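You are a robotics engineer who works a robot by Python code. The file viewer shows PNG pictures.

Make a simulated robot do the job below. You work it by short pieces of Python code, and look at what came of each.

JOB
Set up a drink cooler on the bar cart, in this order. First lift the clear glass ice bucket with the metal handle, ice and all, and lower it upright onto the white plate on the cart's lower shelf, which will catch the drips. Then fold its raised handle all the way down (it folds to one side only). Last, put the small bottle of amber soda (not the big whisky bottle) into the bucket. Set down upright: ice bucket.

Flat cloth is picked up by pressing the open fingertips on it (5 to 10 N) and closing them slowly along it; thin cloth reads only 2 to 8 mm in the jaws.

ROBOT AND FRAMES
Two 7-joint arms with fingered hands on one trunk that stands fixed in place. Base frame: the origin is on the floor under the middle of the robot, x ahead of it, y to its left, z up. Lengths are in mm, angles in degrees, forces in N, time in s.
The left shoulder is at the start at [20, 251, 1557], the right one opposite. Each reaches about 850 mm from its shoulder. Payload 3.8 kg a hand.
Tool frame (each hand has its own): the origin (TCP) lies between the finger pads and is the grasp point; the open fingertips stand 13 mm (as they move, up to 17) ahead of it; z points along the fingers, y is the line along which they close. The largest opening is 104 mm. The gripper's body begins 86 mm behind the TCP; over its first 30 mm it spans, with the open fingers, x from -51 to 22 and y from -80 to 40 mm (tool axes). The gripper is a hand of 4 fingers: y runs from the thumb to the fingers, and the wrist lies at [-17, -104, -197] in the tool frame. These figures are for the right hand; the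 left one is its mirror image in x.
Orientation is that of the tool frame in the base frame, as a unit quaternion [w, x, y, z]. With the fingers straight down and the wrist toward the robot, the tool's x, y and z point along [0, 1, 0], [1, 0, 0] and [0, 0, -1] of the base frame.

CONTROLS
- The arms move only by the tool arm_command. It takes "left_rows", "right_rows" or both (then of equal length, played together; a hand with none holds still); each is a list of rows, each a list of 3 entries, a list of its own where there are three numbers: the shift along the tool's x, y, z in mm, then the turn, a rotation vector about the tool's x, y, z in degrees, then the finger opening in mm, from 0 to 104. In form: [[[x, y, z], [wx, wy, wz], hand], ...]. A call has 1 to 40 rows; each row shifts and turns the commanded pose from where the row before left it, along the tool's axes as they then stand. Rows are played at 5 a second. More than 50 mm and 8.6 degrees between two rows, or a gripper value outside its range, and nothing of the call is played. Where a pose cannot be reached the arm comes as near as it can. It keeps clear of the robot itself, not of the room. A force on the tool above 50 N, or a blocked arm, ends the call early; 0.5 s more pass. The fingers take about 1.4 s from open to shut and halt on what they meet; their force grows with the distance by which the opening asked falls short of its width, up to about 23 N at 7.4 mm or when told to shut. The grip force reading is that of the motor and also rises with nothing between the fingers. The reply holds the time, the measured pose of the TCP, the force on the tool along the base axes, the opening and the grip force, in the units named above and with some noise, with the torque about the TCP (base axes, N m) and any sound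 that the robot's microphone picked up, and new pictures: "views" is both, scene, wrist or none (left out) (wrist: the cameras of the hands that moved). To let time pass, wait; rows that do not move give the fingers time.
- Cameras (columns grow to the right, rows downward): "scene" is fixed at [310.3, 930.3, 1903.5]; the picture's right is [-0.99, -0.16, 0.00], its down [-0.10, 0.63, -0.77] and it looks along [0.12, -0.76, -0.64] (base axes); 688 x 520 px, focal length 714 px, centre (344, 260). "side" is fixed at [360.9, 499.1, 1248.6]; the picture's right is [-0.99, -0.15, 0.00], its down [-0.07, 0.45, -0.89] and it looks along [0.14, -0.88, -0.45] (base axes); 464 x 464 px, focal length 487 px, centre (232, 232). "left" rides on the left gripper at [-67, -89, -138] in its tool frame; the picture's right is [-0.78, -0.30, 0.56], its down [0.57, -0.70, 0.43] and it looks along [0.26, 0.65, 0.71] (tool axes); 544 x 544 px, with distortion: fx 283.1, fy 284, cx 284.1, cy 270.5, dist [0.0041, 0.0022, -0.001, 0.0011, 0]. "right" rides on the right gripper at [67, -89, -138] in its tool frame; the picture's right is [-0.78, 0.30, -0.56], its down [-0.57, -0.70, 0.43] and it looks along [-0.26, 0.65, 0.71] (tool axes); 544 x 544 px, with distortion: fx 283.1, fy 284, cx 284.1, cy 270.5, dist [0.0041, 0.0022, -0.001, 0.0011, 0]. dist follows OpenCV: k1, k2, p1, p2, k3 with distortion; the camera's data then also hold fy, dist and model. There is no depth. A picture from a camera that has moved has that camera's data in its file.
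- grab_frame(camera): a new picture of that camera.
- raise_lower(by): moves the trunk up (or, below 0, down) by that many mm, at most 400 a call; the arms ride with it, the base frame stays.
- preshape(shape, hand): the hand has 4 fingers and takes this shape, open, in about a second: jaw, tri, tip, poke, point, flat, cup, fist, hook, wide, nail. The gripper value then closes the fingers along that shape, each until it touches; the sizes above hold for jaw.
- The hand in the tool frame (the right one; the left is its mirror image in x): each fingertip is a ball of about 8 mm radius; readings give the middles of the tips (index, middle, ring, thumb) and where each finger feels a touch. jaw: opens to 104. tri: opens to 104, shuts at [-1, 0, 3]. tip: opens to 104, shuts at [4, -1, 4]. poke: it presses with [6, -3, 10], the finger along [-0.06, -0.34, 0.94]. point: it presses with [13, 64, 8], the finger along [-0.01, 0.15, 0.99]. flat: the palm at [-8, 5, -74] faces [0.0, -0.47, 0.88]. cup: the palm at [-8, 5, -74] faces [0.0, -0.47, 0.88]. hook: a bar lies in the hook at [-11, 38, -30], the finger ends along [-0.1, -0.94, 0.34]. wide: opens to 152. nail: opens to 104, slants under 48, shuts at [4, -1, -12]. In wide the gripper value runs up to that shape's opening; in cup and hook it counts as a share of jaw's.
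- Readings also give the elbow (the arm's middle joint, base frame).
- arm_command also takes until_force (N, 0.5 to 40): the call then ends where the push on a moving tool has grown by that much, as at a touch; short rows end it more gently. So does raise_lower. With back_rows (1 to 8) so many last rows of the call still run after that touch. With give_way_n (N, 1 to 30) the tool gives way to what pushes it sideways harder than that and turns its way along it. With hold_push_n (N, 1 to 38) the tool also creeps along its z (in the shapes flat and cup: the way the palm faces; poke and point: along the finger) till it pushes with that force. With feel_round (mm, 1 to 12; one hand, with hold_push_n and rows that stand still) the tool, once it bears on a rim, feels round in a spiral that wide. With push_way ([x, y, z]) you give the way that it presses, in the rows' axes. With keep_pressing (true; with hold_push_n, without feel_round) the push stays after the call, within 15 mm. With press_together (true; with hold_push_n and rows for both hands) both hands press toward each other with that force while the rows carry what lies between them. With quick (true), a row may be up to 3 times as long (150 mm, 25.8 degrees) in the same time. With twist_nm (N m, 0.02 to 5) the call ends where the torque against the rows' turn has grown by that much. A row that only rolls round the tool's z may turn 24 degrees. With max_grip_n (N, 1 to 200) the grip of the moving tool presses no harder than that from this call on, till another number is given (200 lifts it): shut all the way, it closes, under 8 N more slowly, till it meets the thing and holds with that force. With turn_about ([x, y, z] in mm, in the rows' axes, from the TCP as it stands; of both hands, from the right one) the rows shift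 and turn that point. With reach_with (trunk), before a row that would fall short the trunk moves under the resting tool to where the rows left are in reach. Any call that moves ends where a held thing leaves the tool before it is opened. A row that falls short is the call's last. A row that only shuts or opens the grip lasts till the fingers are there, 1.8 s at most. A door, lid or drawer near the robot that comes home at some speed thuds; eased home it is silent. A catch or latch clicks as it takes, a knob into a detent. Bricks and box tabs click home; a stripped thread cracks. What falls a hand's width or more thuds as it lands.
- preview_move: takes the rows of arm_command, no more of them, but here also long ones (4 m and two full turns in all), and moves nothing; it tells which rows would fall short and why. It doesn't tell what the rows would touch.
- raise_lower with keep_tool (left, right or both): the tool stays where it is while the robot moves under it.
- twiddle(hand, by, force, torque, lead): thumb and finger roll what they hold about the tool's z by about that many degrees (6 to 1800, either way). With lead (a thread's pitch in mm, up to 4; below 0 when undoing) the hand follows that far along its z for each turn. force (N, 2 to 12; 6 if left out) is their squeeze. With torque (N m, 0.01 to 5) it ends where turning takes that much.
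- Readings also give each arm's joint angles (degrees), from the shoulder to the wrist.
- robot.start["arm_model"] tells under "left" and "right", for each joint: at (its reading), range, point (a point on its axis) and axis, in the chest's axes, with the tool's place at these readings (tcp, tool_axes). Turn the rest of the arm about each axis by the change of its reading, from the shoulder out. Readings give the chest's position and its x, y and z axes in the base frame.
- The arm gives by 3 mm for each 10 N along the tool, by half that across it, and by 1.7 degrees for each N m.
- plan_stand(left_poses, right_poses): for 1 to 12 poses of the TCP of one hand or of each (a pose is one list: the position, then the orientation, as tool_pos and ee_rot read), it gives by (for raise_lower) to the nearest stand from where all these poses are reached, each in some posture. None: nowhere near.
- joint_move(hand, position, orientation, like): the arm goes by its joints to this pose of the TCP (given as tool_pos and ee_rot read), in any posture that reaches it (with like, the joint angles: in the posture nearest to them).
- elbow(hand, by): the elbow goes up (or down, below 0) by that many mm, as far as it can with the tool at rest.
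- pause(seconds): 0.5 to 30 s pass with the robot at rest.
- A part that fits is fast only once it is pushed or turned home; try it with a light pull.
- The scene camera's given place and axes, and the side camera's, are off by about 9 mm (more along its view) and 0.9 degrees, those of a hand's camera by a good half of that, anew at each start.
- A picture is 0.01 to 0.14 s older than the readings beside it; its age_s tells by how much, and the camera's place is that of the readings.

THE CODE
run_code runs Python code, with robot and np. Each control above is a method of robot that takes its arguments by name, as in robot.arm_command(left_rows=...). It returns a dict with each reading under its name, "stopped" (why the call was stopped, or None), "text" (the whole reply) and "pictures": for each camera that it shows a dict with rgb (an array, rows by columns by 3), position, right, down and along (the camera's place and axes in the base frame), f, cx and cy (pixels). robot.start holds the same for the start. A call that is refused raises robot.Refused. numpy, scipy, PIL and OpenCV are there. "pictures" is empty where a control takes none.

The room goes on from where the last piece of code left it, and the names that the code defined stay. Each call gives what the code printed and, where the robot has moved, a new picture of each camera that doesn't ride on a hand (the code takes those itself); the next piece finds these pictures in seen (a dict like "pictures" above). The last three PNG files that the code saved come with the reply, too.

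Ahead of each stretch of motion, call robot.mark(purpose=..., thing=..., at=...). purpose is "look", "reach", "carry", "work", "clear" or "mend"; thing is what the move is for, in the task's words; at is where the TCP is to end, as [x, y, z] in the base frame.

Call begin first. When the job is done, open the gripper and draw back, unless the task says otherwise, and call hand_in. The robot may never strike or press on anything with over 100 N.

Request:
begin()

```text
The code runs in /workdir/runs/start0.
time_s: 0.0
left_tool_pos: [297.3, -24.3, 1119.1]
left_ee_rot: [-0.001, 0.707, 0.707, -0.001]
left_contact_force: [-0.4, -0.1, 0.4]
left_moment: [0.02, -0.01, -0.01]
left_opening: 103.4
left_gripper_force: 0.0
left_shape: jaw
left_fingertips: [[-12.0, 58.9, 2.7], [11.3, 59.7, 3.5], [35.3, 59.9, 0.0], [0.1, -60.1, 1.0]]
left_joint angles: [21.9, 10.9, -77.1, 113.0, -12.4, -98.7, 75.2]
left_elbow: [145.1, 285.8, 1261.0]
right_tool_pos: [294.9, -379.1, 1026.7]
right_ee_rot: [0.0, 0.706, 0.708, -0.001]
right_contact_force: [-0.5, 0.5, 0.8]
right_moment: [-0.01, 0.0, 0.0]
right_opening: 104.0
right_gripper_force: 0.1
right_shape: jaw
right_fingertips: [[11.7, 59.3, 2.8], [-11.4, 60.0, 3.9], [-35.1, 59.6, -0.8], [-0.4, -60.1, 0.8]]
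right_joint angles: [-31.3, 37.7, -1.1, 111.1, 18.9, -40.1, 21.3]
right_elbow: [-84.5, -446.0, 1323.7]
trunk travel left (down, up): [-707.0, 49.0]
chest position: [1.7, -1.7, 1556.8]
chest axes: [[1.0, 0.0002, -0.0018], [-0.0002, 1.0, 0.0011], [0.0018, -0.0011, 1.0]]
at 0 s; pictures: scene, side
```

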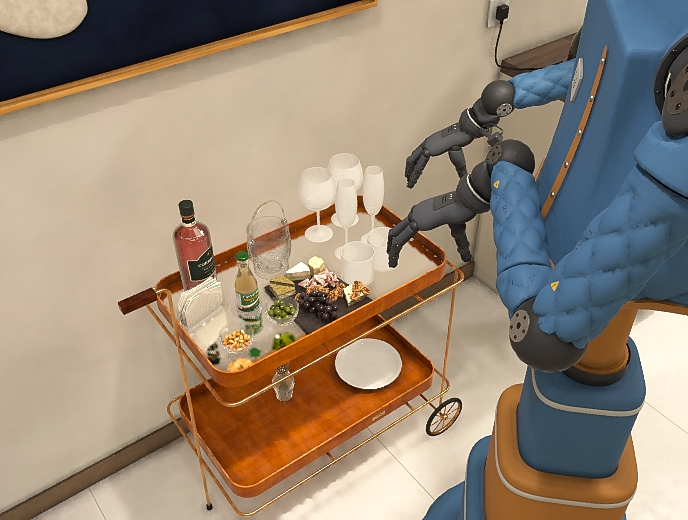

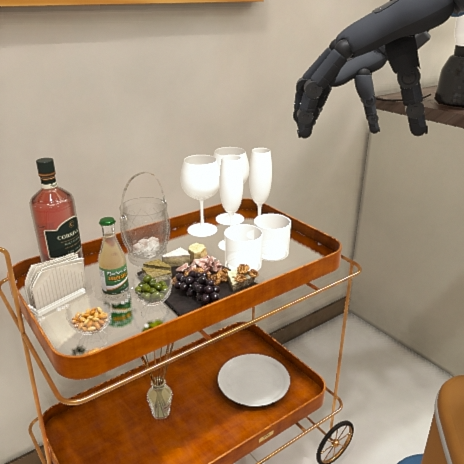

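```python
from PIL import Image
import cv2
print(robot.start.keys())
print(robot.start["arm_model"])
P={}
for c in ['scene','side','left','right']:
    r=robot.grab_frame(camera=c)
    P[c]=r['pictures'][c]
    print(c,{k:v for k,v in P[c].items() if k!='rgb'})
def crop(im,box,s,name):
    a=Image.fromarray(im).crop(box); a=a.resize((int(a.width*s),int(a.height*s)),Image.LANCZOS); a.save(name)
crop(P['scene']['rgb'],(110,130,480,520),3,'a.png')
crop(P['side']['rgb'],(0,120,380,464),3,'b.png')
Image.fromarray(np.hstack([P['left']['rgb'],P['right']['rgb']])).save('c.png')
```

```text
dict_keys(['stopped', 'text', 'time_s', 'left_tool_pos', 'left_ee_rot', 'left_contact_force', 'left_moment', 'left_opening', 'left_gripper_force', 'left_shape', 'left_fingertips', 'left_joint angles', 'left_elbow', 'right_tool_pos', 'right_ee_rot', 'right_contact_force', 'right_moment', 'right_opening', 'right_gripper_force', 'right_shape', 'right_fingertips', 'right_joint angles', 'right_elbow', 'trunk travel left (down, up)', 'chest position', 'chest axes', 'pictures', 'arm_model'])
{'left': {'at': [21.95, 10.94, -77.13, 112.96, -12.45, -98.75, 75.15], 'range': [[-66.0, 170.0], [-23.0, 147.0], [-147.0, 147.0], [2.0, 144.0], [-164.0, 164.0], [-115.0, 115.0], [-172.0, 172.0]], 'point': [[18.3, 183.4, 0.6], [18.3, 252.4, 0.5], [53.9, 270.7, -87.5], [145.1, 285.0, -295.6], [168.8, 188.1, -295.2], [191.2, -5.2, -239.5], [224.4, -5.2, -283.4]], 'axis': [[0.0, -1.0, 0.0011], [0.9271, 0.0004, 0.3748], [-0.368, -0.1888, 0.9105], [-0.888, -0.2192, -0.4043], [-0.1106, 0.9551, -0.275], [-0.7709, -0.2571, -0.5828], [-0.6032, 0.0006, 0.7976]], 'slides': [False, False, False, False, False, False, False], 'tcp': [296.0, -22.1, -435.9], 'tool_axes': [[-0.0003, 1.0, -0.001], [1.0, 0.0003, 0.0018], [0.0018, -0.001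, -1.0]]}, 'right': {'at': [-31.28, 37.74, -1.12, 111.14, 18.9, -40.06, 21.31], 'range': [[-66.0, 170.0], [-23.0, 147.0], [-147.0, 147.0], [2.0, 144.0], [-164.0, 164.0], [-115.0, 115.0], [-172.0, 172.0]], 'point': [[18.3, -179.9, 1.0], [18.3, -248.9, 1.1], [-21.4, -308.2, -64.2], [-88.7, -446.1, -232.3], [-1.5, -440.4, -280.3], [188.6, -392.9, -330.8], [221.8, -392.9, -374.7]], 'axis': [[0.0, -1.0, 0.0011], [-0.8552, 0.0006, 0.5183], [-0.4098, -0.6129, -0.6756], [0.3339, -0.79, 0.5142], [0.9395, 0.2348, -0.2493], [0.2912, -0.9309, 0.2206], [0.6031, -0.0004, -0.7977]], 'slides': [False, False, False, False, False, False, False], 'tcp': [293.3, -376.3, -527.2], 'tool_axes': [[-0.0014, 1.0, -0.0015], [1.0, 0.0014, 0.0016], [0.0016, -0.0015, -1.0]]}}
scene {'position': array([ 310.3,  930.3, 1903.5]), 'right': array([-0.9879, -0.1552,  0.    ]), 'down': array([-0.0991,  0.6307, -0.7697]), 'along': array([ 0.1195, -0.7603, -0.6385]), 'f': 714.3, 'cx': 344.0, 'cy': 260.0, 'age_s': 0.084}
side {'position': array([ 360.9,  499.1, 1248.6]), 'right': array([-0.9882, -0.1533,  0.    ]), 'down': array([-0.0692,  0.4463, -0.8922]), 'along': array([ 0.1368, -0.8816, -0.4517]), 'f': 486.6, 'cx': 232.0, 'cy': 232.0, 'age_s': 0.059}
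left {'position': array([ 208.5,  -91.7, 1256. ]), 'right': array([-0.2966, -0.7747, -0.5585]), 'down': array([-0.7037,  0.5726, -0.4207]), 'along': array([ 0.6457,  0.2682, -0.715 ]), 'f': 283.1, 'cx': 284.1, 'cy': 270.5, 'fy': 284.0, 'dist': array([ 0.0041,  0.0022, -0.001 ,  0.0011,  0.    ]), 'model': 'radial', 'age_s': 0.041}
right {'position': array([ 207.6, -310.9, 1164.9]), 'right': array([ 0.2995, -0.7758,  0.5554]), 'down': array([-0.7001, -0.5741, -0.4245]), 'along': array([ 0.6482, -0.2618, -0.715 ]), 'f': 283.1, 'cx': 284.1, 'cy': 270.5, 'fy': 284.0, 'dist': array([ 0.0041,  0.0022, -0.001 ,  0.0011,  0.    ]), 'model': 'radial', 'age_s': 0.038}
at 0 s; pictures: a.png, b.png, c.png
```

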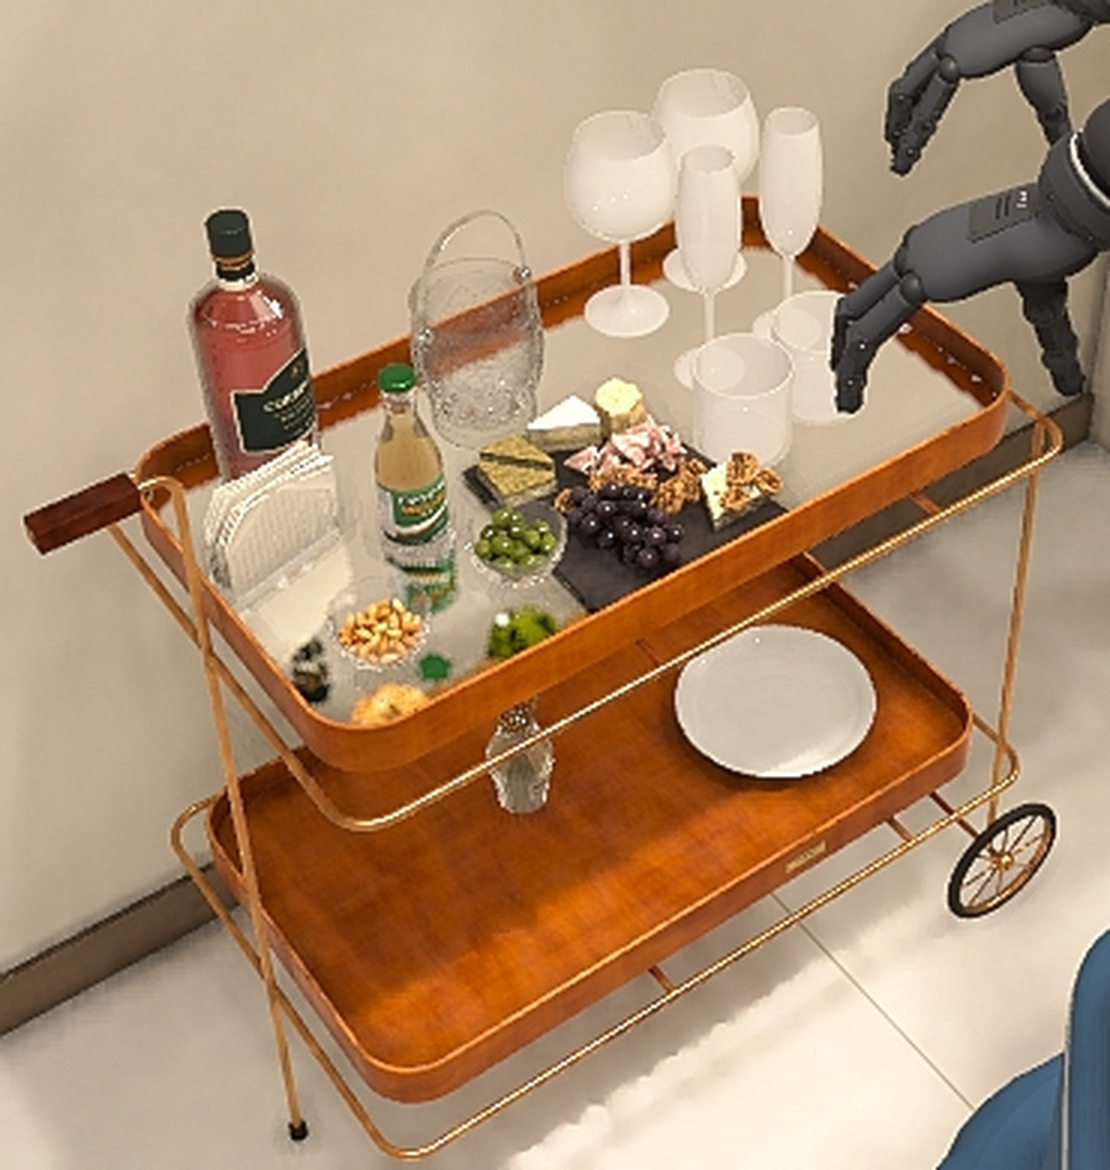

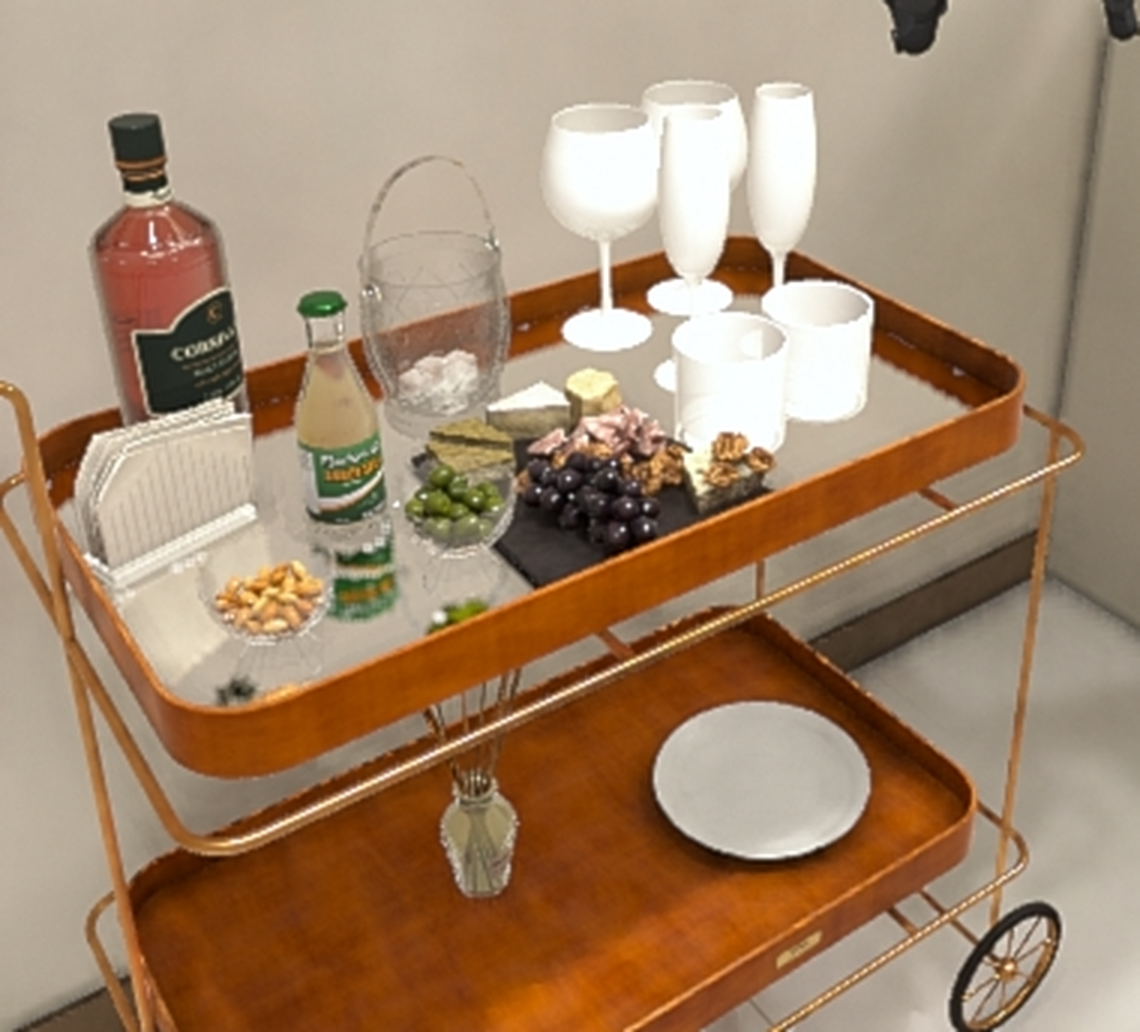

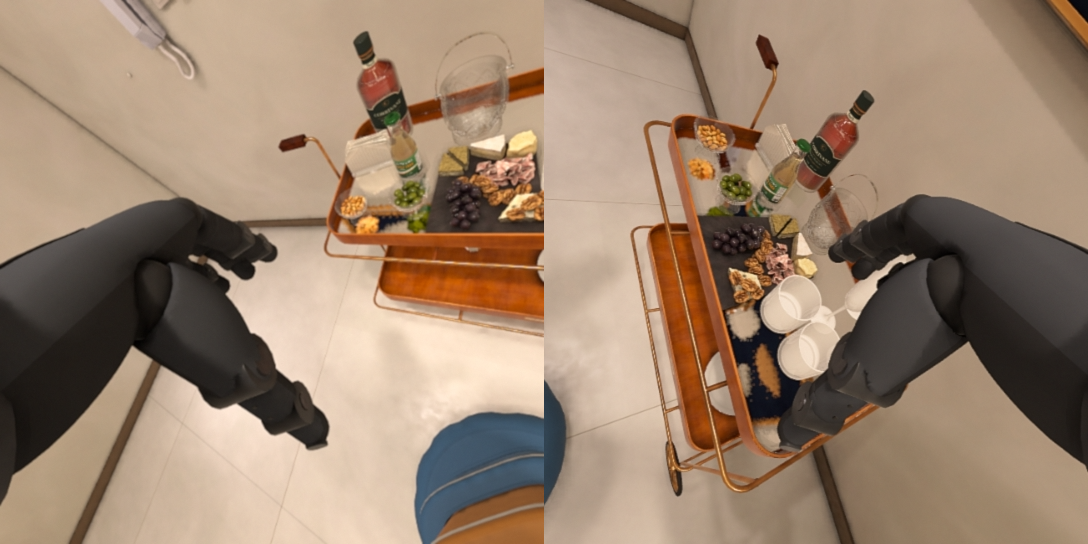

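```python
from PIL import ImageDraw
from scipy.spatial.transform import Rotation as Rot
from scipy.optimize import least_squares
def gcrop(cam,box,s,name=None,step=10,pts=None,lines=None):
    im=cam['rgb'] if isinstance(cam,dict) else cam
    a=Image.fromarray(im).crop(box); a=a.resize((int(a.width*s),int(a.height*s)),Image.BICUBIC)
    d=ImageDraw.Draw(a)
    if step:
        for x in range((box[0]//step+1)*step,box[2],step):
            X=(x+0.5-box[0])*s; d.line([(X,0),(X,8)],fill=(0,0,255)); d.text((X-8,9),str(x),fill=(0,0,255))
            for y in range((box[1]//step+1)*step,box[3],step):
                Y=(y+0.5-box[1])*s; d.ellipse([X-1,Y-1,X+1,Y+1],fill=(0,120,255))
        for y in range((box[1]//step+1)*step,box[3],step):
            Y=(y+0.5-box[1])*s; d.line([(0,Y),(8,Y)],fill=(0,0,255)); d.text((10,Y-5),str(y),fill=(0,0,255))
    if pts is not None:
        for p in pts:
            u,v=proj(cam,p); X=(u+0.5-box[0])*s;Y=(v+0.5-box[1])*s
            d.ellipse([X-2,Y-2,X+2,Y+2],fill=(255,0,255))
    if lines is not None:
        for L in lines:
            q=[proj(cam,p) for p in L]
            d.line([((u+0.5-box[0])*s,(v+0.5-box[1])*s) for u,v in q],fill=(0,255,0),width=1)
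    if name: a.save(name)
    return a
def KD(c):
    return np.array([[c['f'],0,c['cx']],[0,c.get('fy',c['f']),c['cy']],[0,0,1.]]), np.array(c.get('dist',np.zeros(5)),float)
def proj(c,p):
    d=np.array(p,float)-c['position']; x=d@c['right']/(d@c['along']); y=d@c['down']/(d@c['along'])
    K,D=KD(c); r2=x*x+y*y; k=1+D[0]*r2+D[1]*r2*r2
    xd=x*k+2*D[2]*x*y+D[3]*(r2+2*x*x); yd=y*k+D[2]*(r2+2*y*y)+2*D[3]*x*y
    return np.array([K[0,0]*xd+K[0,2],K[1,1]*yd+K[1,2]])
def ray(c,uv):
    K,D=KD(c); x,y=cv2.undistortPoints(np.array([[uv]],float),K,D)[0,0]
    d=x*c['right']+y*c['down']+c['along']; return d/np.linalg.norm(d)
def tri(obs):
    A=np.zeros((3,3));b=np.zeros(3)
    for c,uv in obs:
        d=ray(c,uv);M=np.eye(3)-np.outer(d,d);A+=M;b+=M@c['position']
    p=np.linalg.solve(A,b)
    return p.round(1),[ (proj(c,p)-np.array(uv)).round(1).tolist() for c,uv in obs]
def onz(c,uv,z):
    d=ray(c,uv); return (c['position']+d*(z-c['position'][2])/d[2]).round(1)
def side_by(ims,name):
    W=sum(i.width for i in ims);H=max(i.height for i in ims);a=Image.new('RGB',(W,H));x=0
    for i in ims: a.paste(i,(x,0));x+=i.width
    a.save(name)
side_by([gcrop(P['scene'],(225,190,305,330),8),gcrop(P['side'],(90,160,180,310),7.5)],'a.png')
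side_by([gcrop(P['left'],(350,20,544,220),5)],'b.png')
side_by([gcrop(P['right'],(180,80,350,270),6)],'c.png')
```

```text
at 0 s; pictures: a.png, b.png, c.png
```

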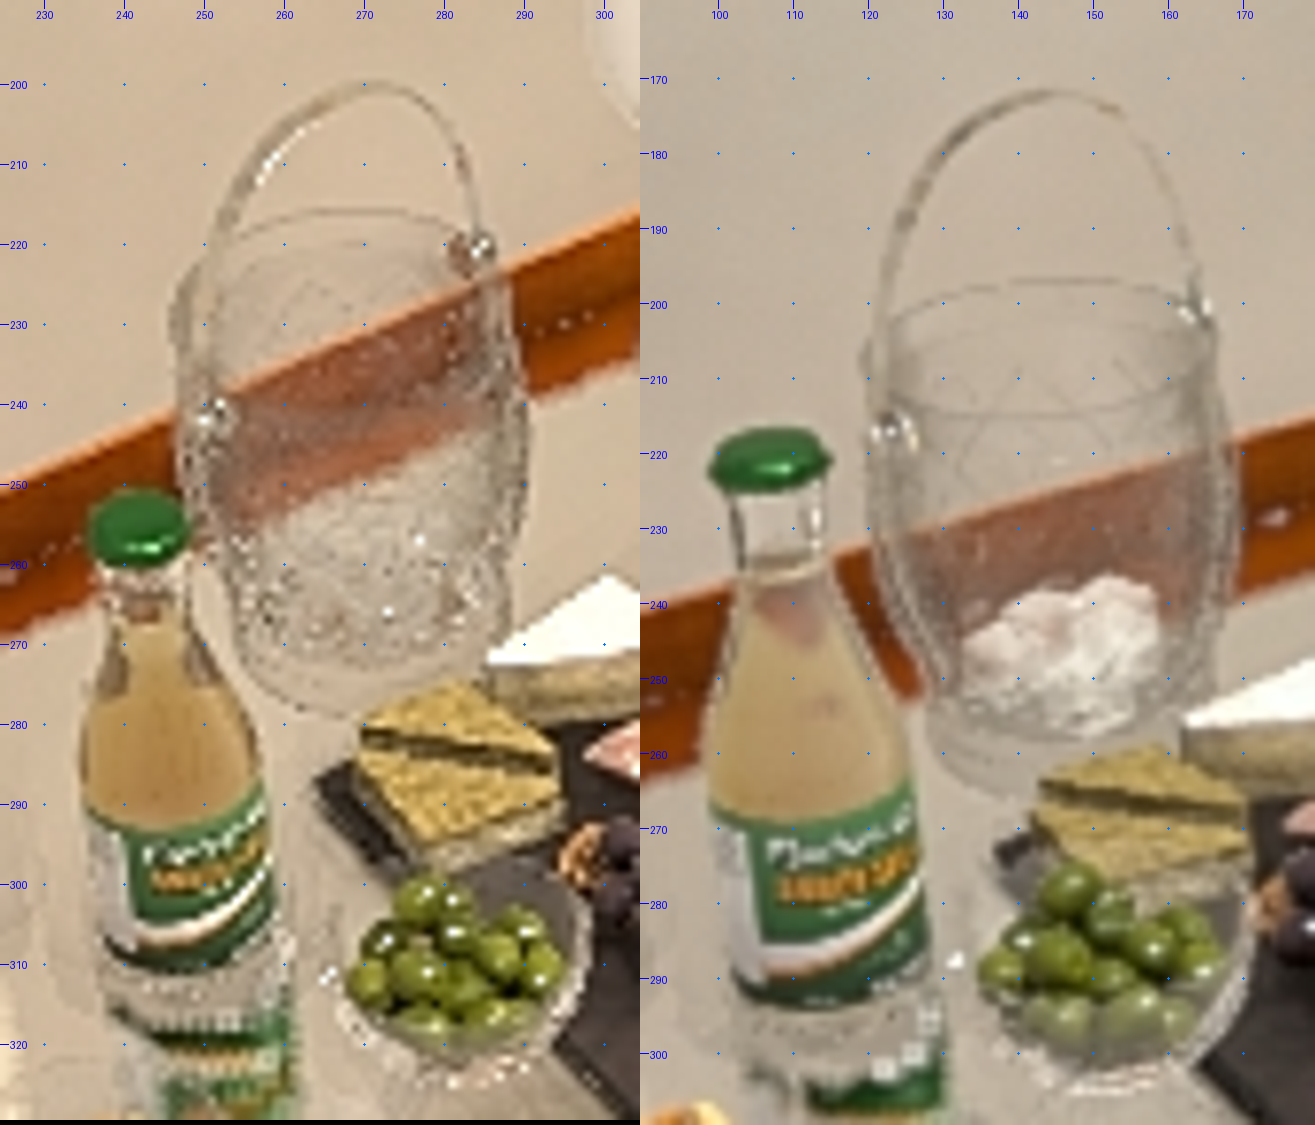

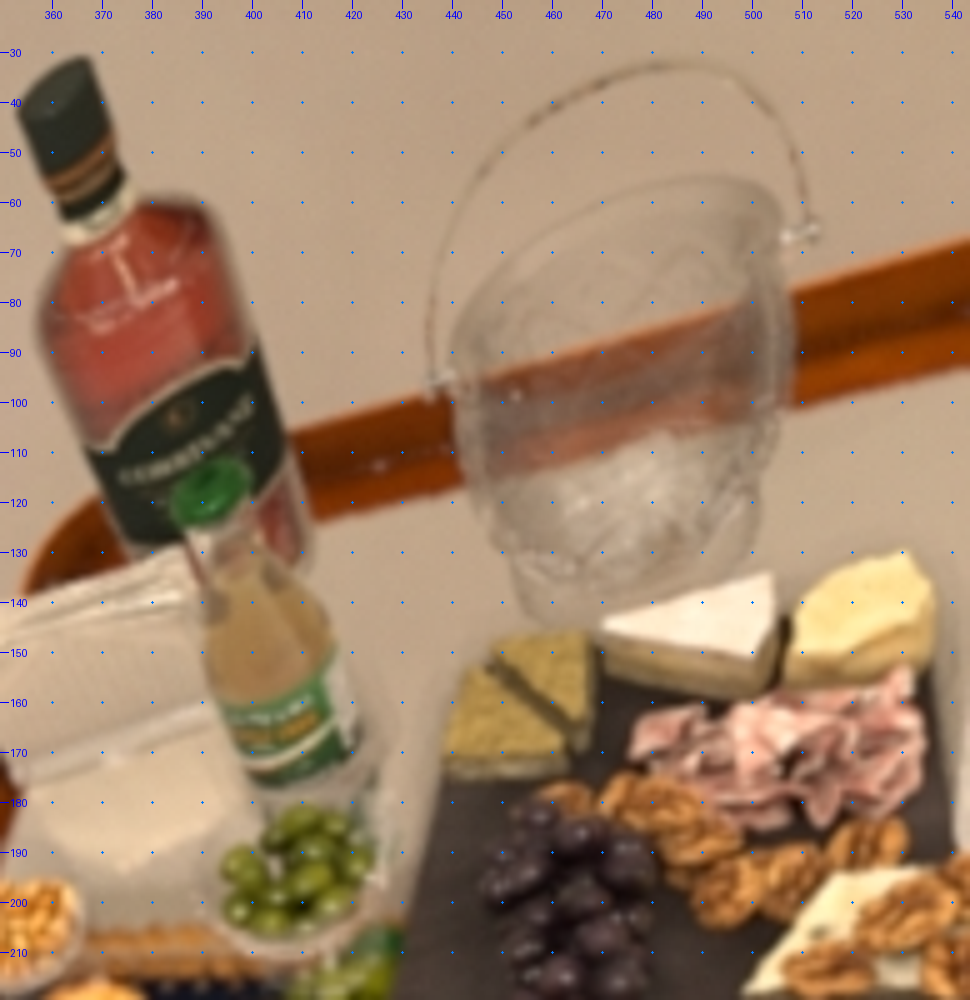

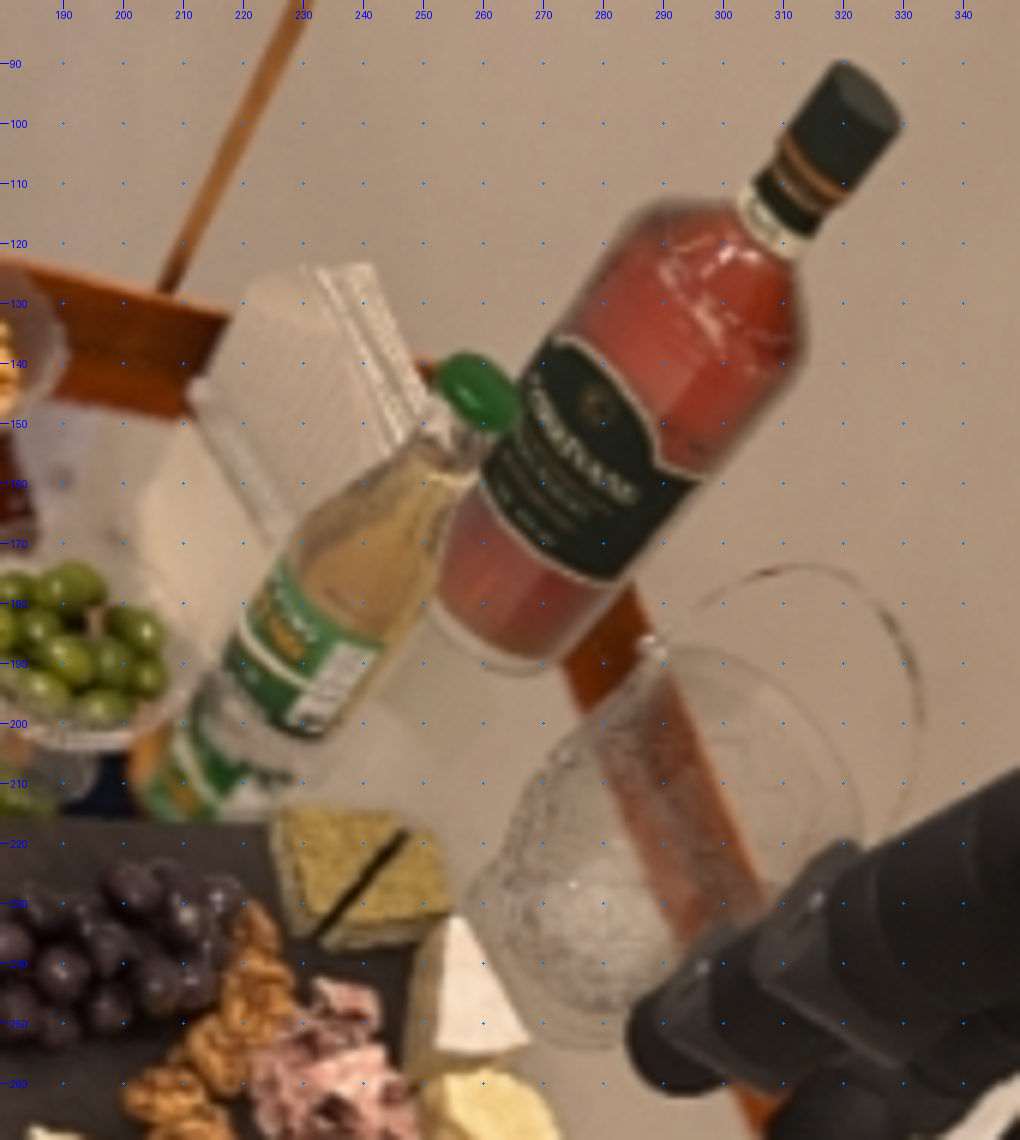

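```python
S,D_,L,R=P['scene'],P['side'],P['left'],P['right']
print('cap',tri([(S,(241.7,254.5)),(D_,(106.7,219.5)),(L,(391.5,117.2)),(R,(259.7,144.3))]))
print('cap LR',tri([(L,(391.5,117.2)),(R,(259.7,144.3))]))
print('pivA',tri([(S,(250.5,241.7)),(D_,(122.5,217)),(L,(436.5,97)),(R,(288,187))]))
print('pivB',tri([(S,(284.7,220.5)),(D_,(164,200.5)),(L,(511,65.7))]))
print('whisky',tri([(S,(185.5,202.5)),(D_,(44.5,160.5)),(L,(360,36.5)),(R,(324.5,95))]))
gcrop(S,(110,170,480,520),3.5,'a.png',step=20)
gcrop(D_,(0,140,380,464),3.5,'b.png',step=20)
side_by([gcrop(L,(260,100,544,360),2.5,step=20),gcrop(R,(70,20,350,510),2.5,step=20)],'c.png')
```

```text
cap (array([ 728.2, -282.9,  856.4]), [[4.5, 5.2], [-3.7, -0.5], [1.0, -0.4], [5.3, -2.8]])
cap LR (array([ 726.3, -279.5,  851.8]), [[0.7, 3.0], [2.4, -1.8]])
pivA (array([ 736.7, -379.1,  817.2]), [[4.0, 5.2], [-3.4, -0.8], [1.2, -0.6], [4.6, -2.2]])
pivB (array([ 678. , -483.9,  816.8]), [[2.6, 3.3], [-3.6, -1.7], [2.6, -3.1]])
whisky (array([ 863.3, -327.2,  955. ]), [[4.4, 5.8], [-6.0, -2.6], [1.8, 0.6], [5.1, -2.0]])
at 0 s; pictures: a.png, b.png, c.png
```

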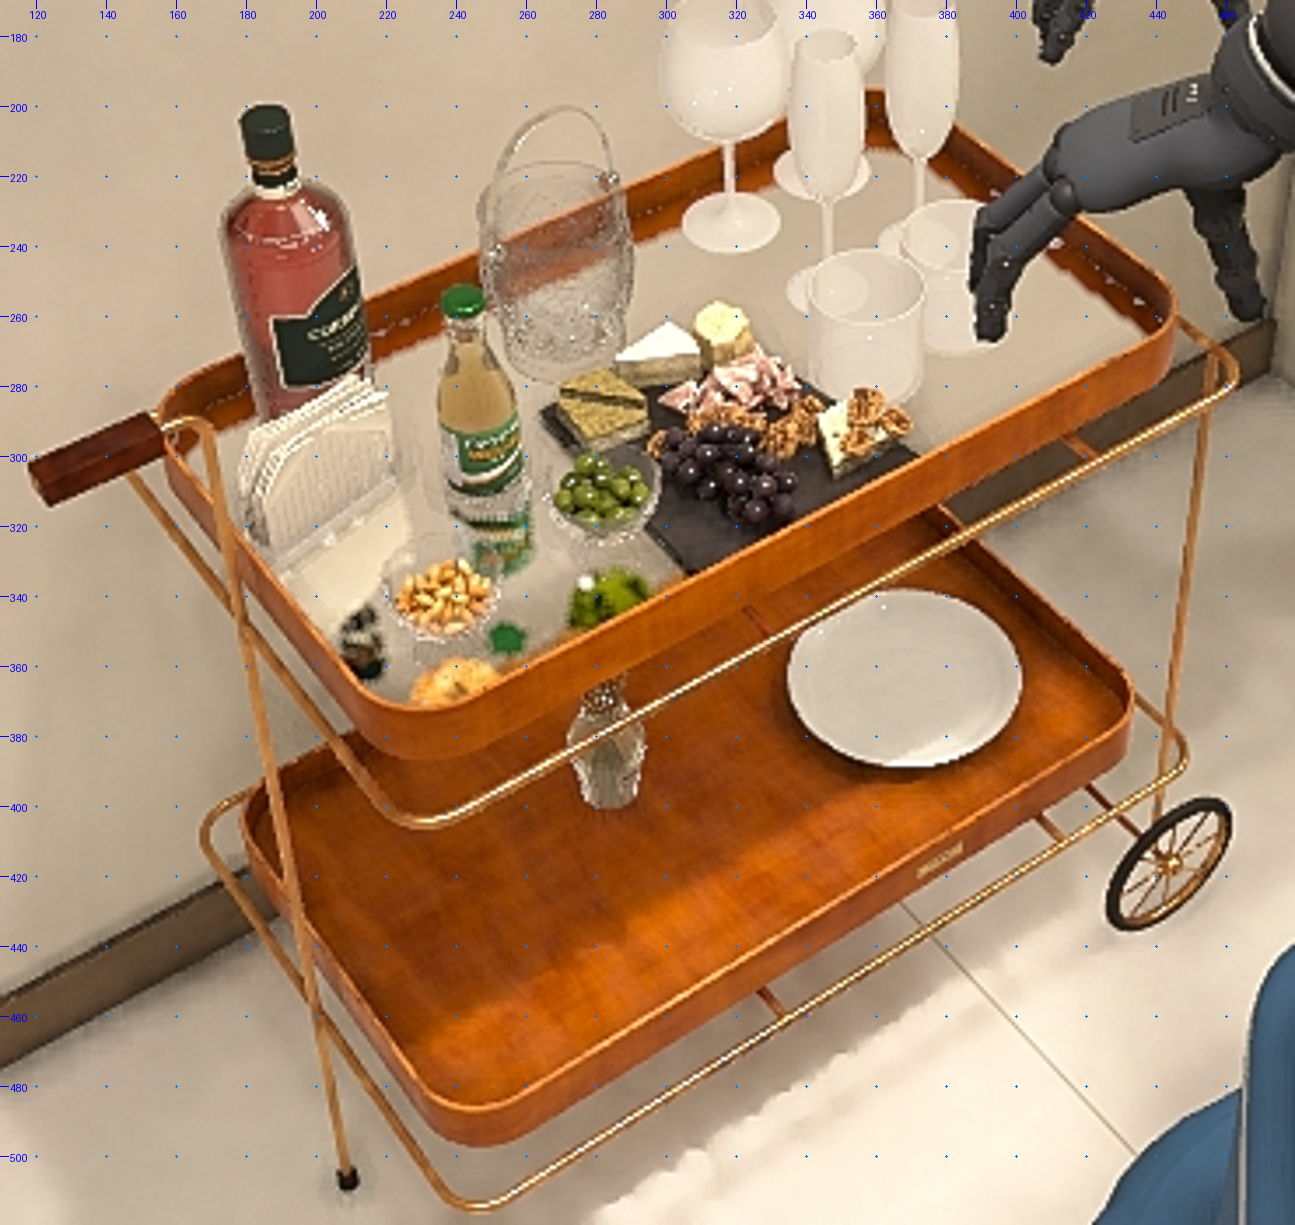

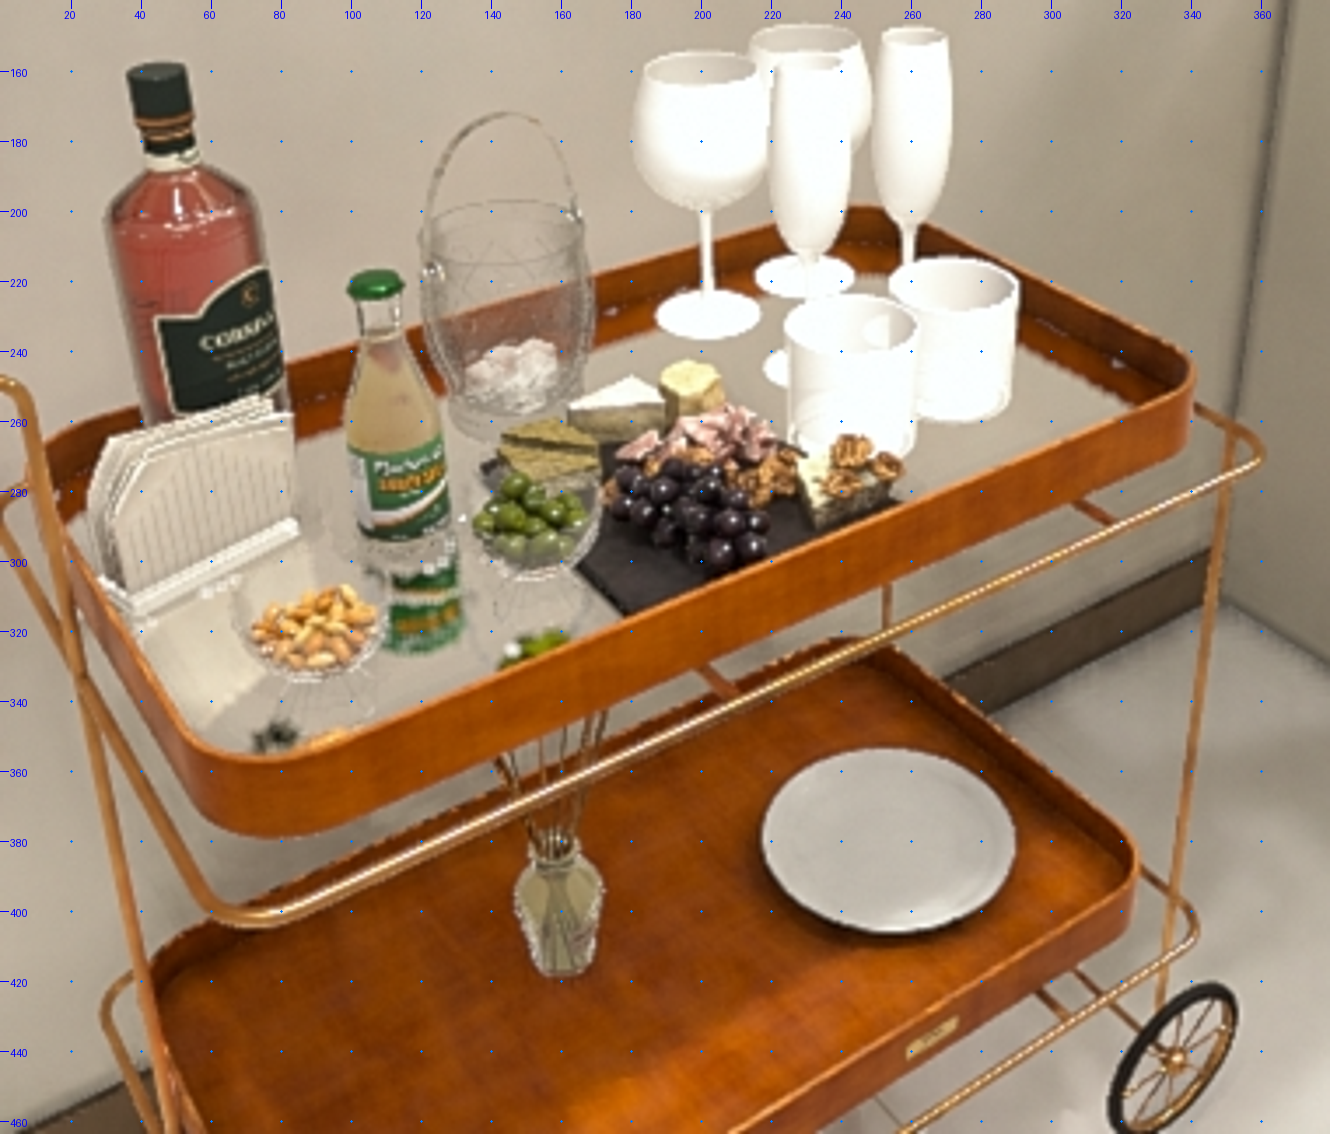

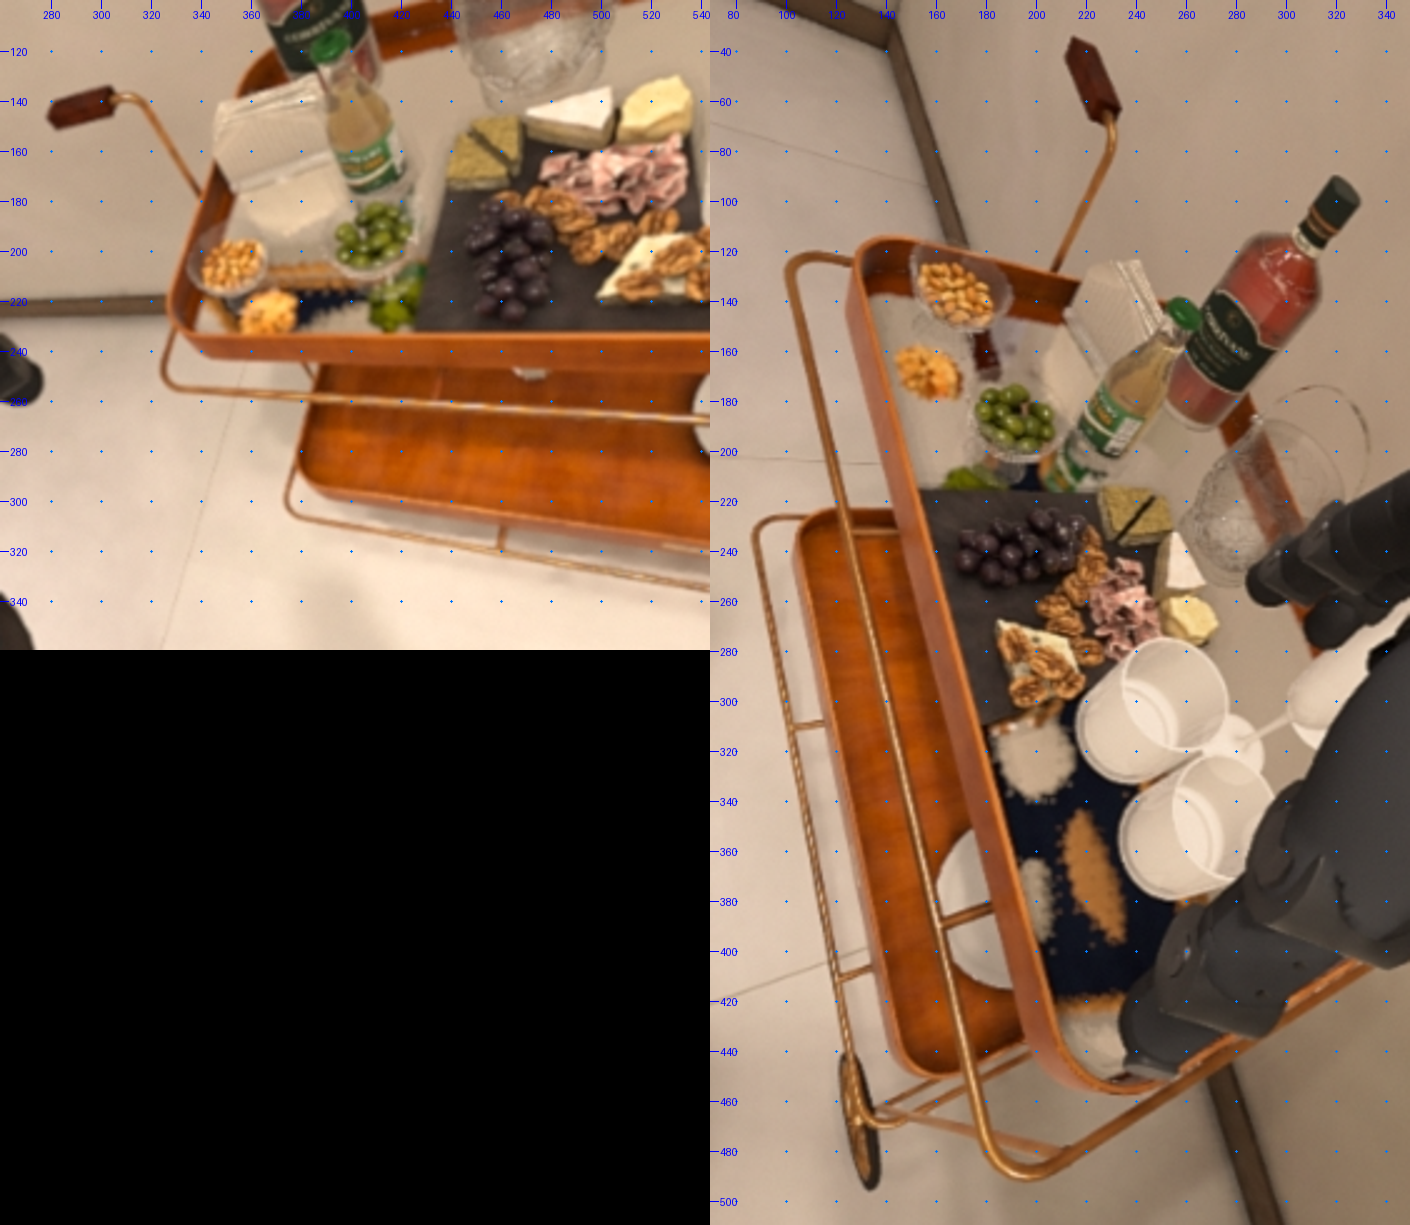

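```python
def Rq(q): return Rot.from_quat([q[1],q[2],q[3],q[0]])
def tips(r,h):
    return np.array(r[h+'_tool_pos'])+Rq(r[h+'_ee_rot']).apply(np.array(r[h+'_fingertips']))
st=robot.start
T=np.vstack([tips(st,'left'),tips(st,'right')]);print(T.round(1))
for p in T: print(proj(S,p).round(1),proj(D_,p).round(1))
gcrop(S,(375,140,485,280),8,'a.png',pts=T)
gcrop(D_,(280,70,440,150),8,'b.png',pts=T)
side_by([gcrop(L,(230,215,340,295),6,pts=T),gcrop(R,(220,215,330,295),6,pts=T)],'c.png')
```

```text
[[ 356.2  -36.3 1116.2]
 [ 357.   -13.  1115.4]
 [ 357.2   11.  1118.9]
 [ 237.2  -24.2 1118.3]
 [ 354.2 -367.2 1023.8]
 [ 354.9 -390.3 1022.7]
 [ 354.6 -414.  1027.5]
 [ 234.8 -379.7 1026. ]]
[404.2 255.3] [311.5 121.6]
[402.4 264.1] [310.4 127.8]
[401.1 271.5] [310.2 130.5]
[473.2 265.6] [427.8 126.9]
[416.7 193.1] [310.5 127.5]
[417.1 187.6] [310.2 124.8]
[418.2 179.9] [310.7 119.1]
[472.3 193.8] [379.1 127.2]
at 0 s; pictures: a.png, b.png, c.png
```

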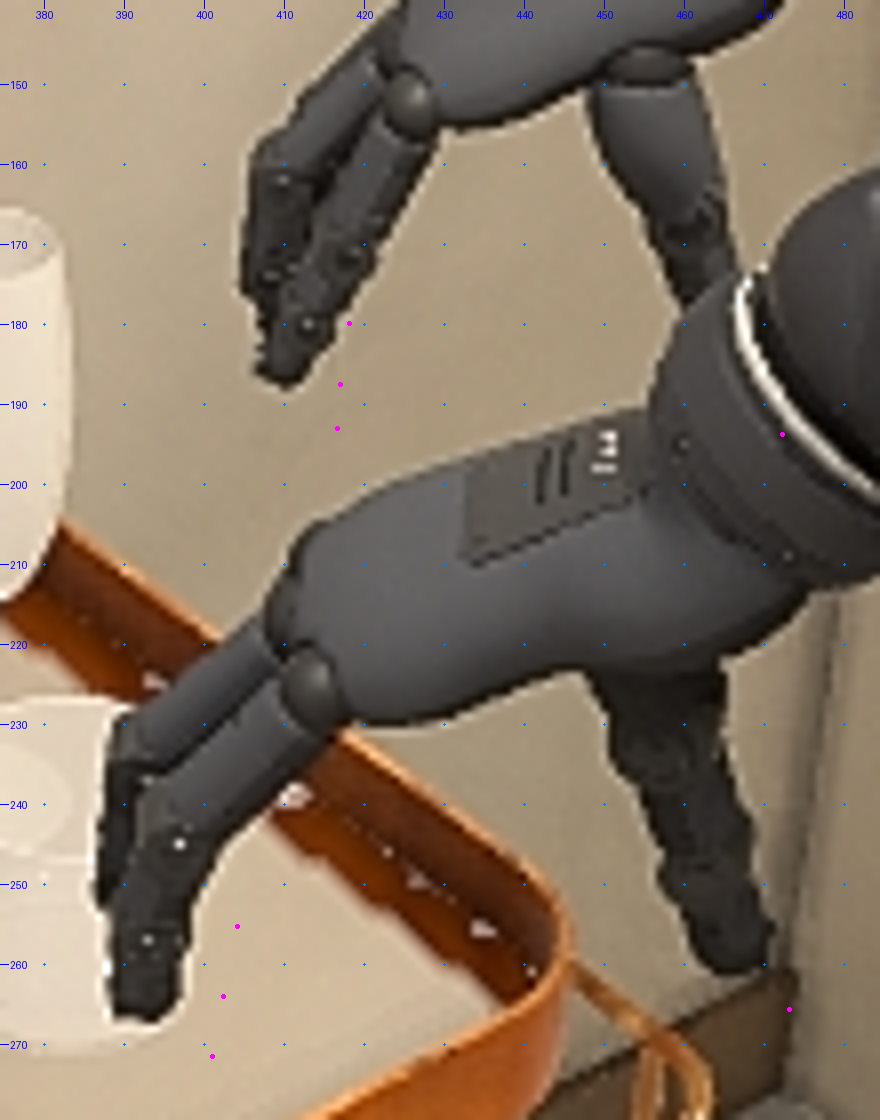

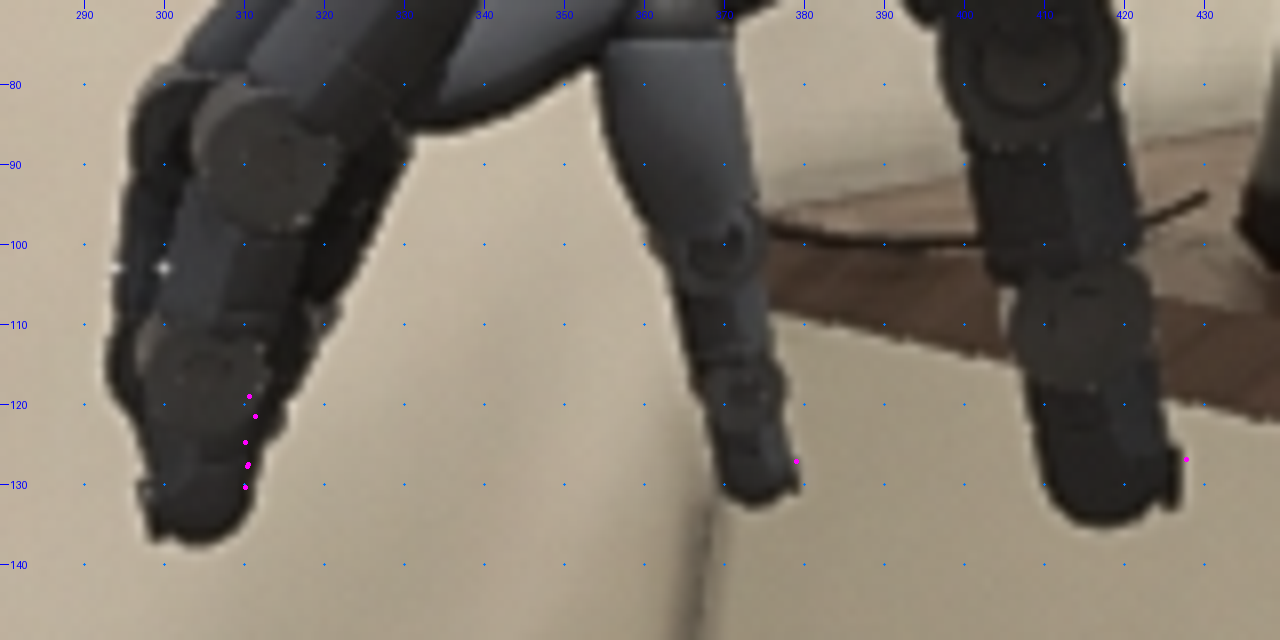

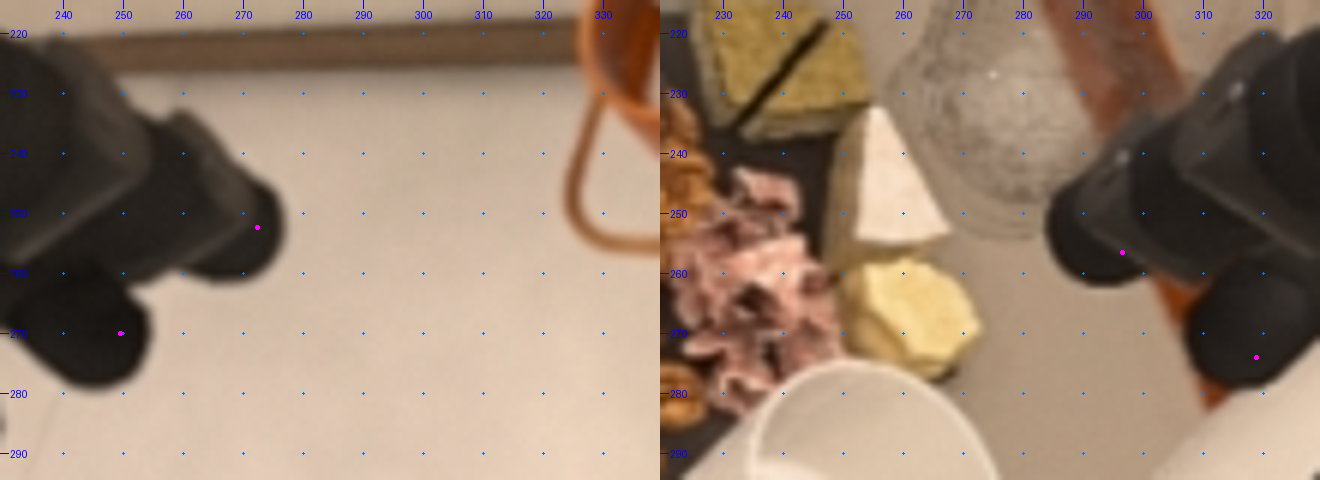

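```python
gcrop(S,(310,280,475,470),6.5,'a.png')
gcrop(D_,(190,270,370,464),6.5,'b.png')
side_by([gcrop(R,(90,290,230,500),6)],'c.png')
```

```text
at 0 s; pictures: a.png, b.png, c.png
```

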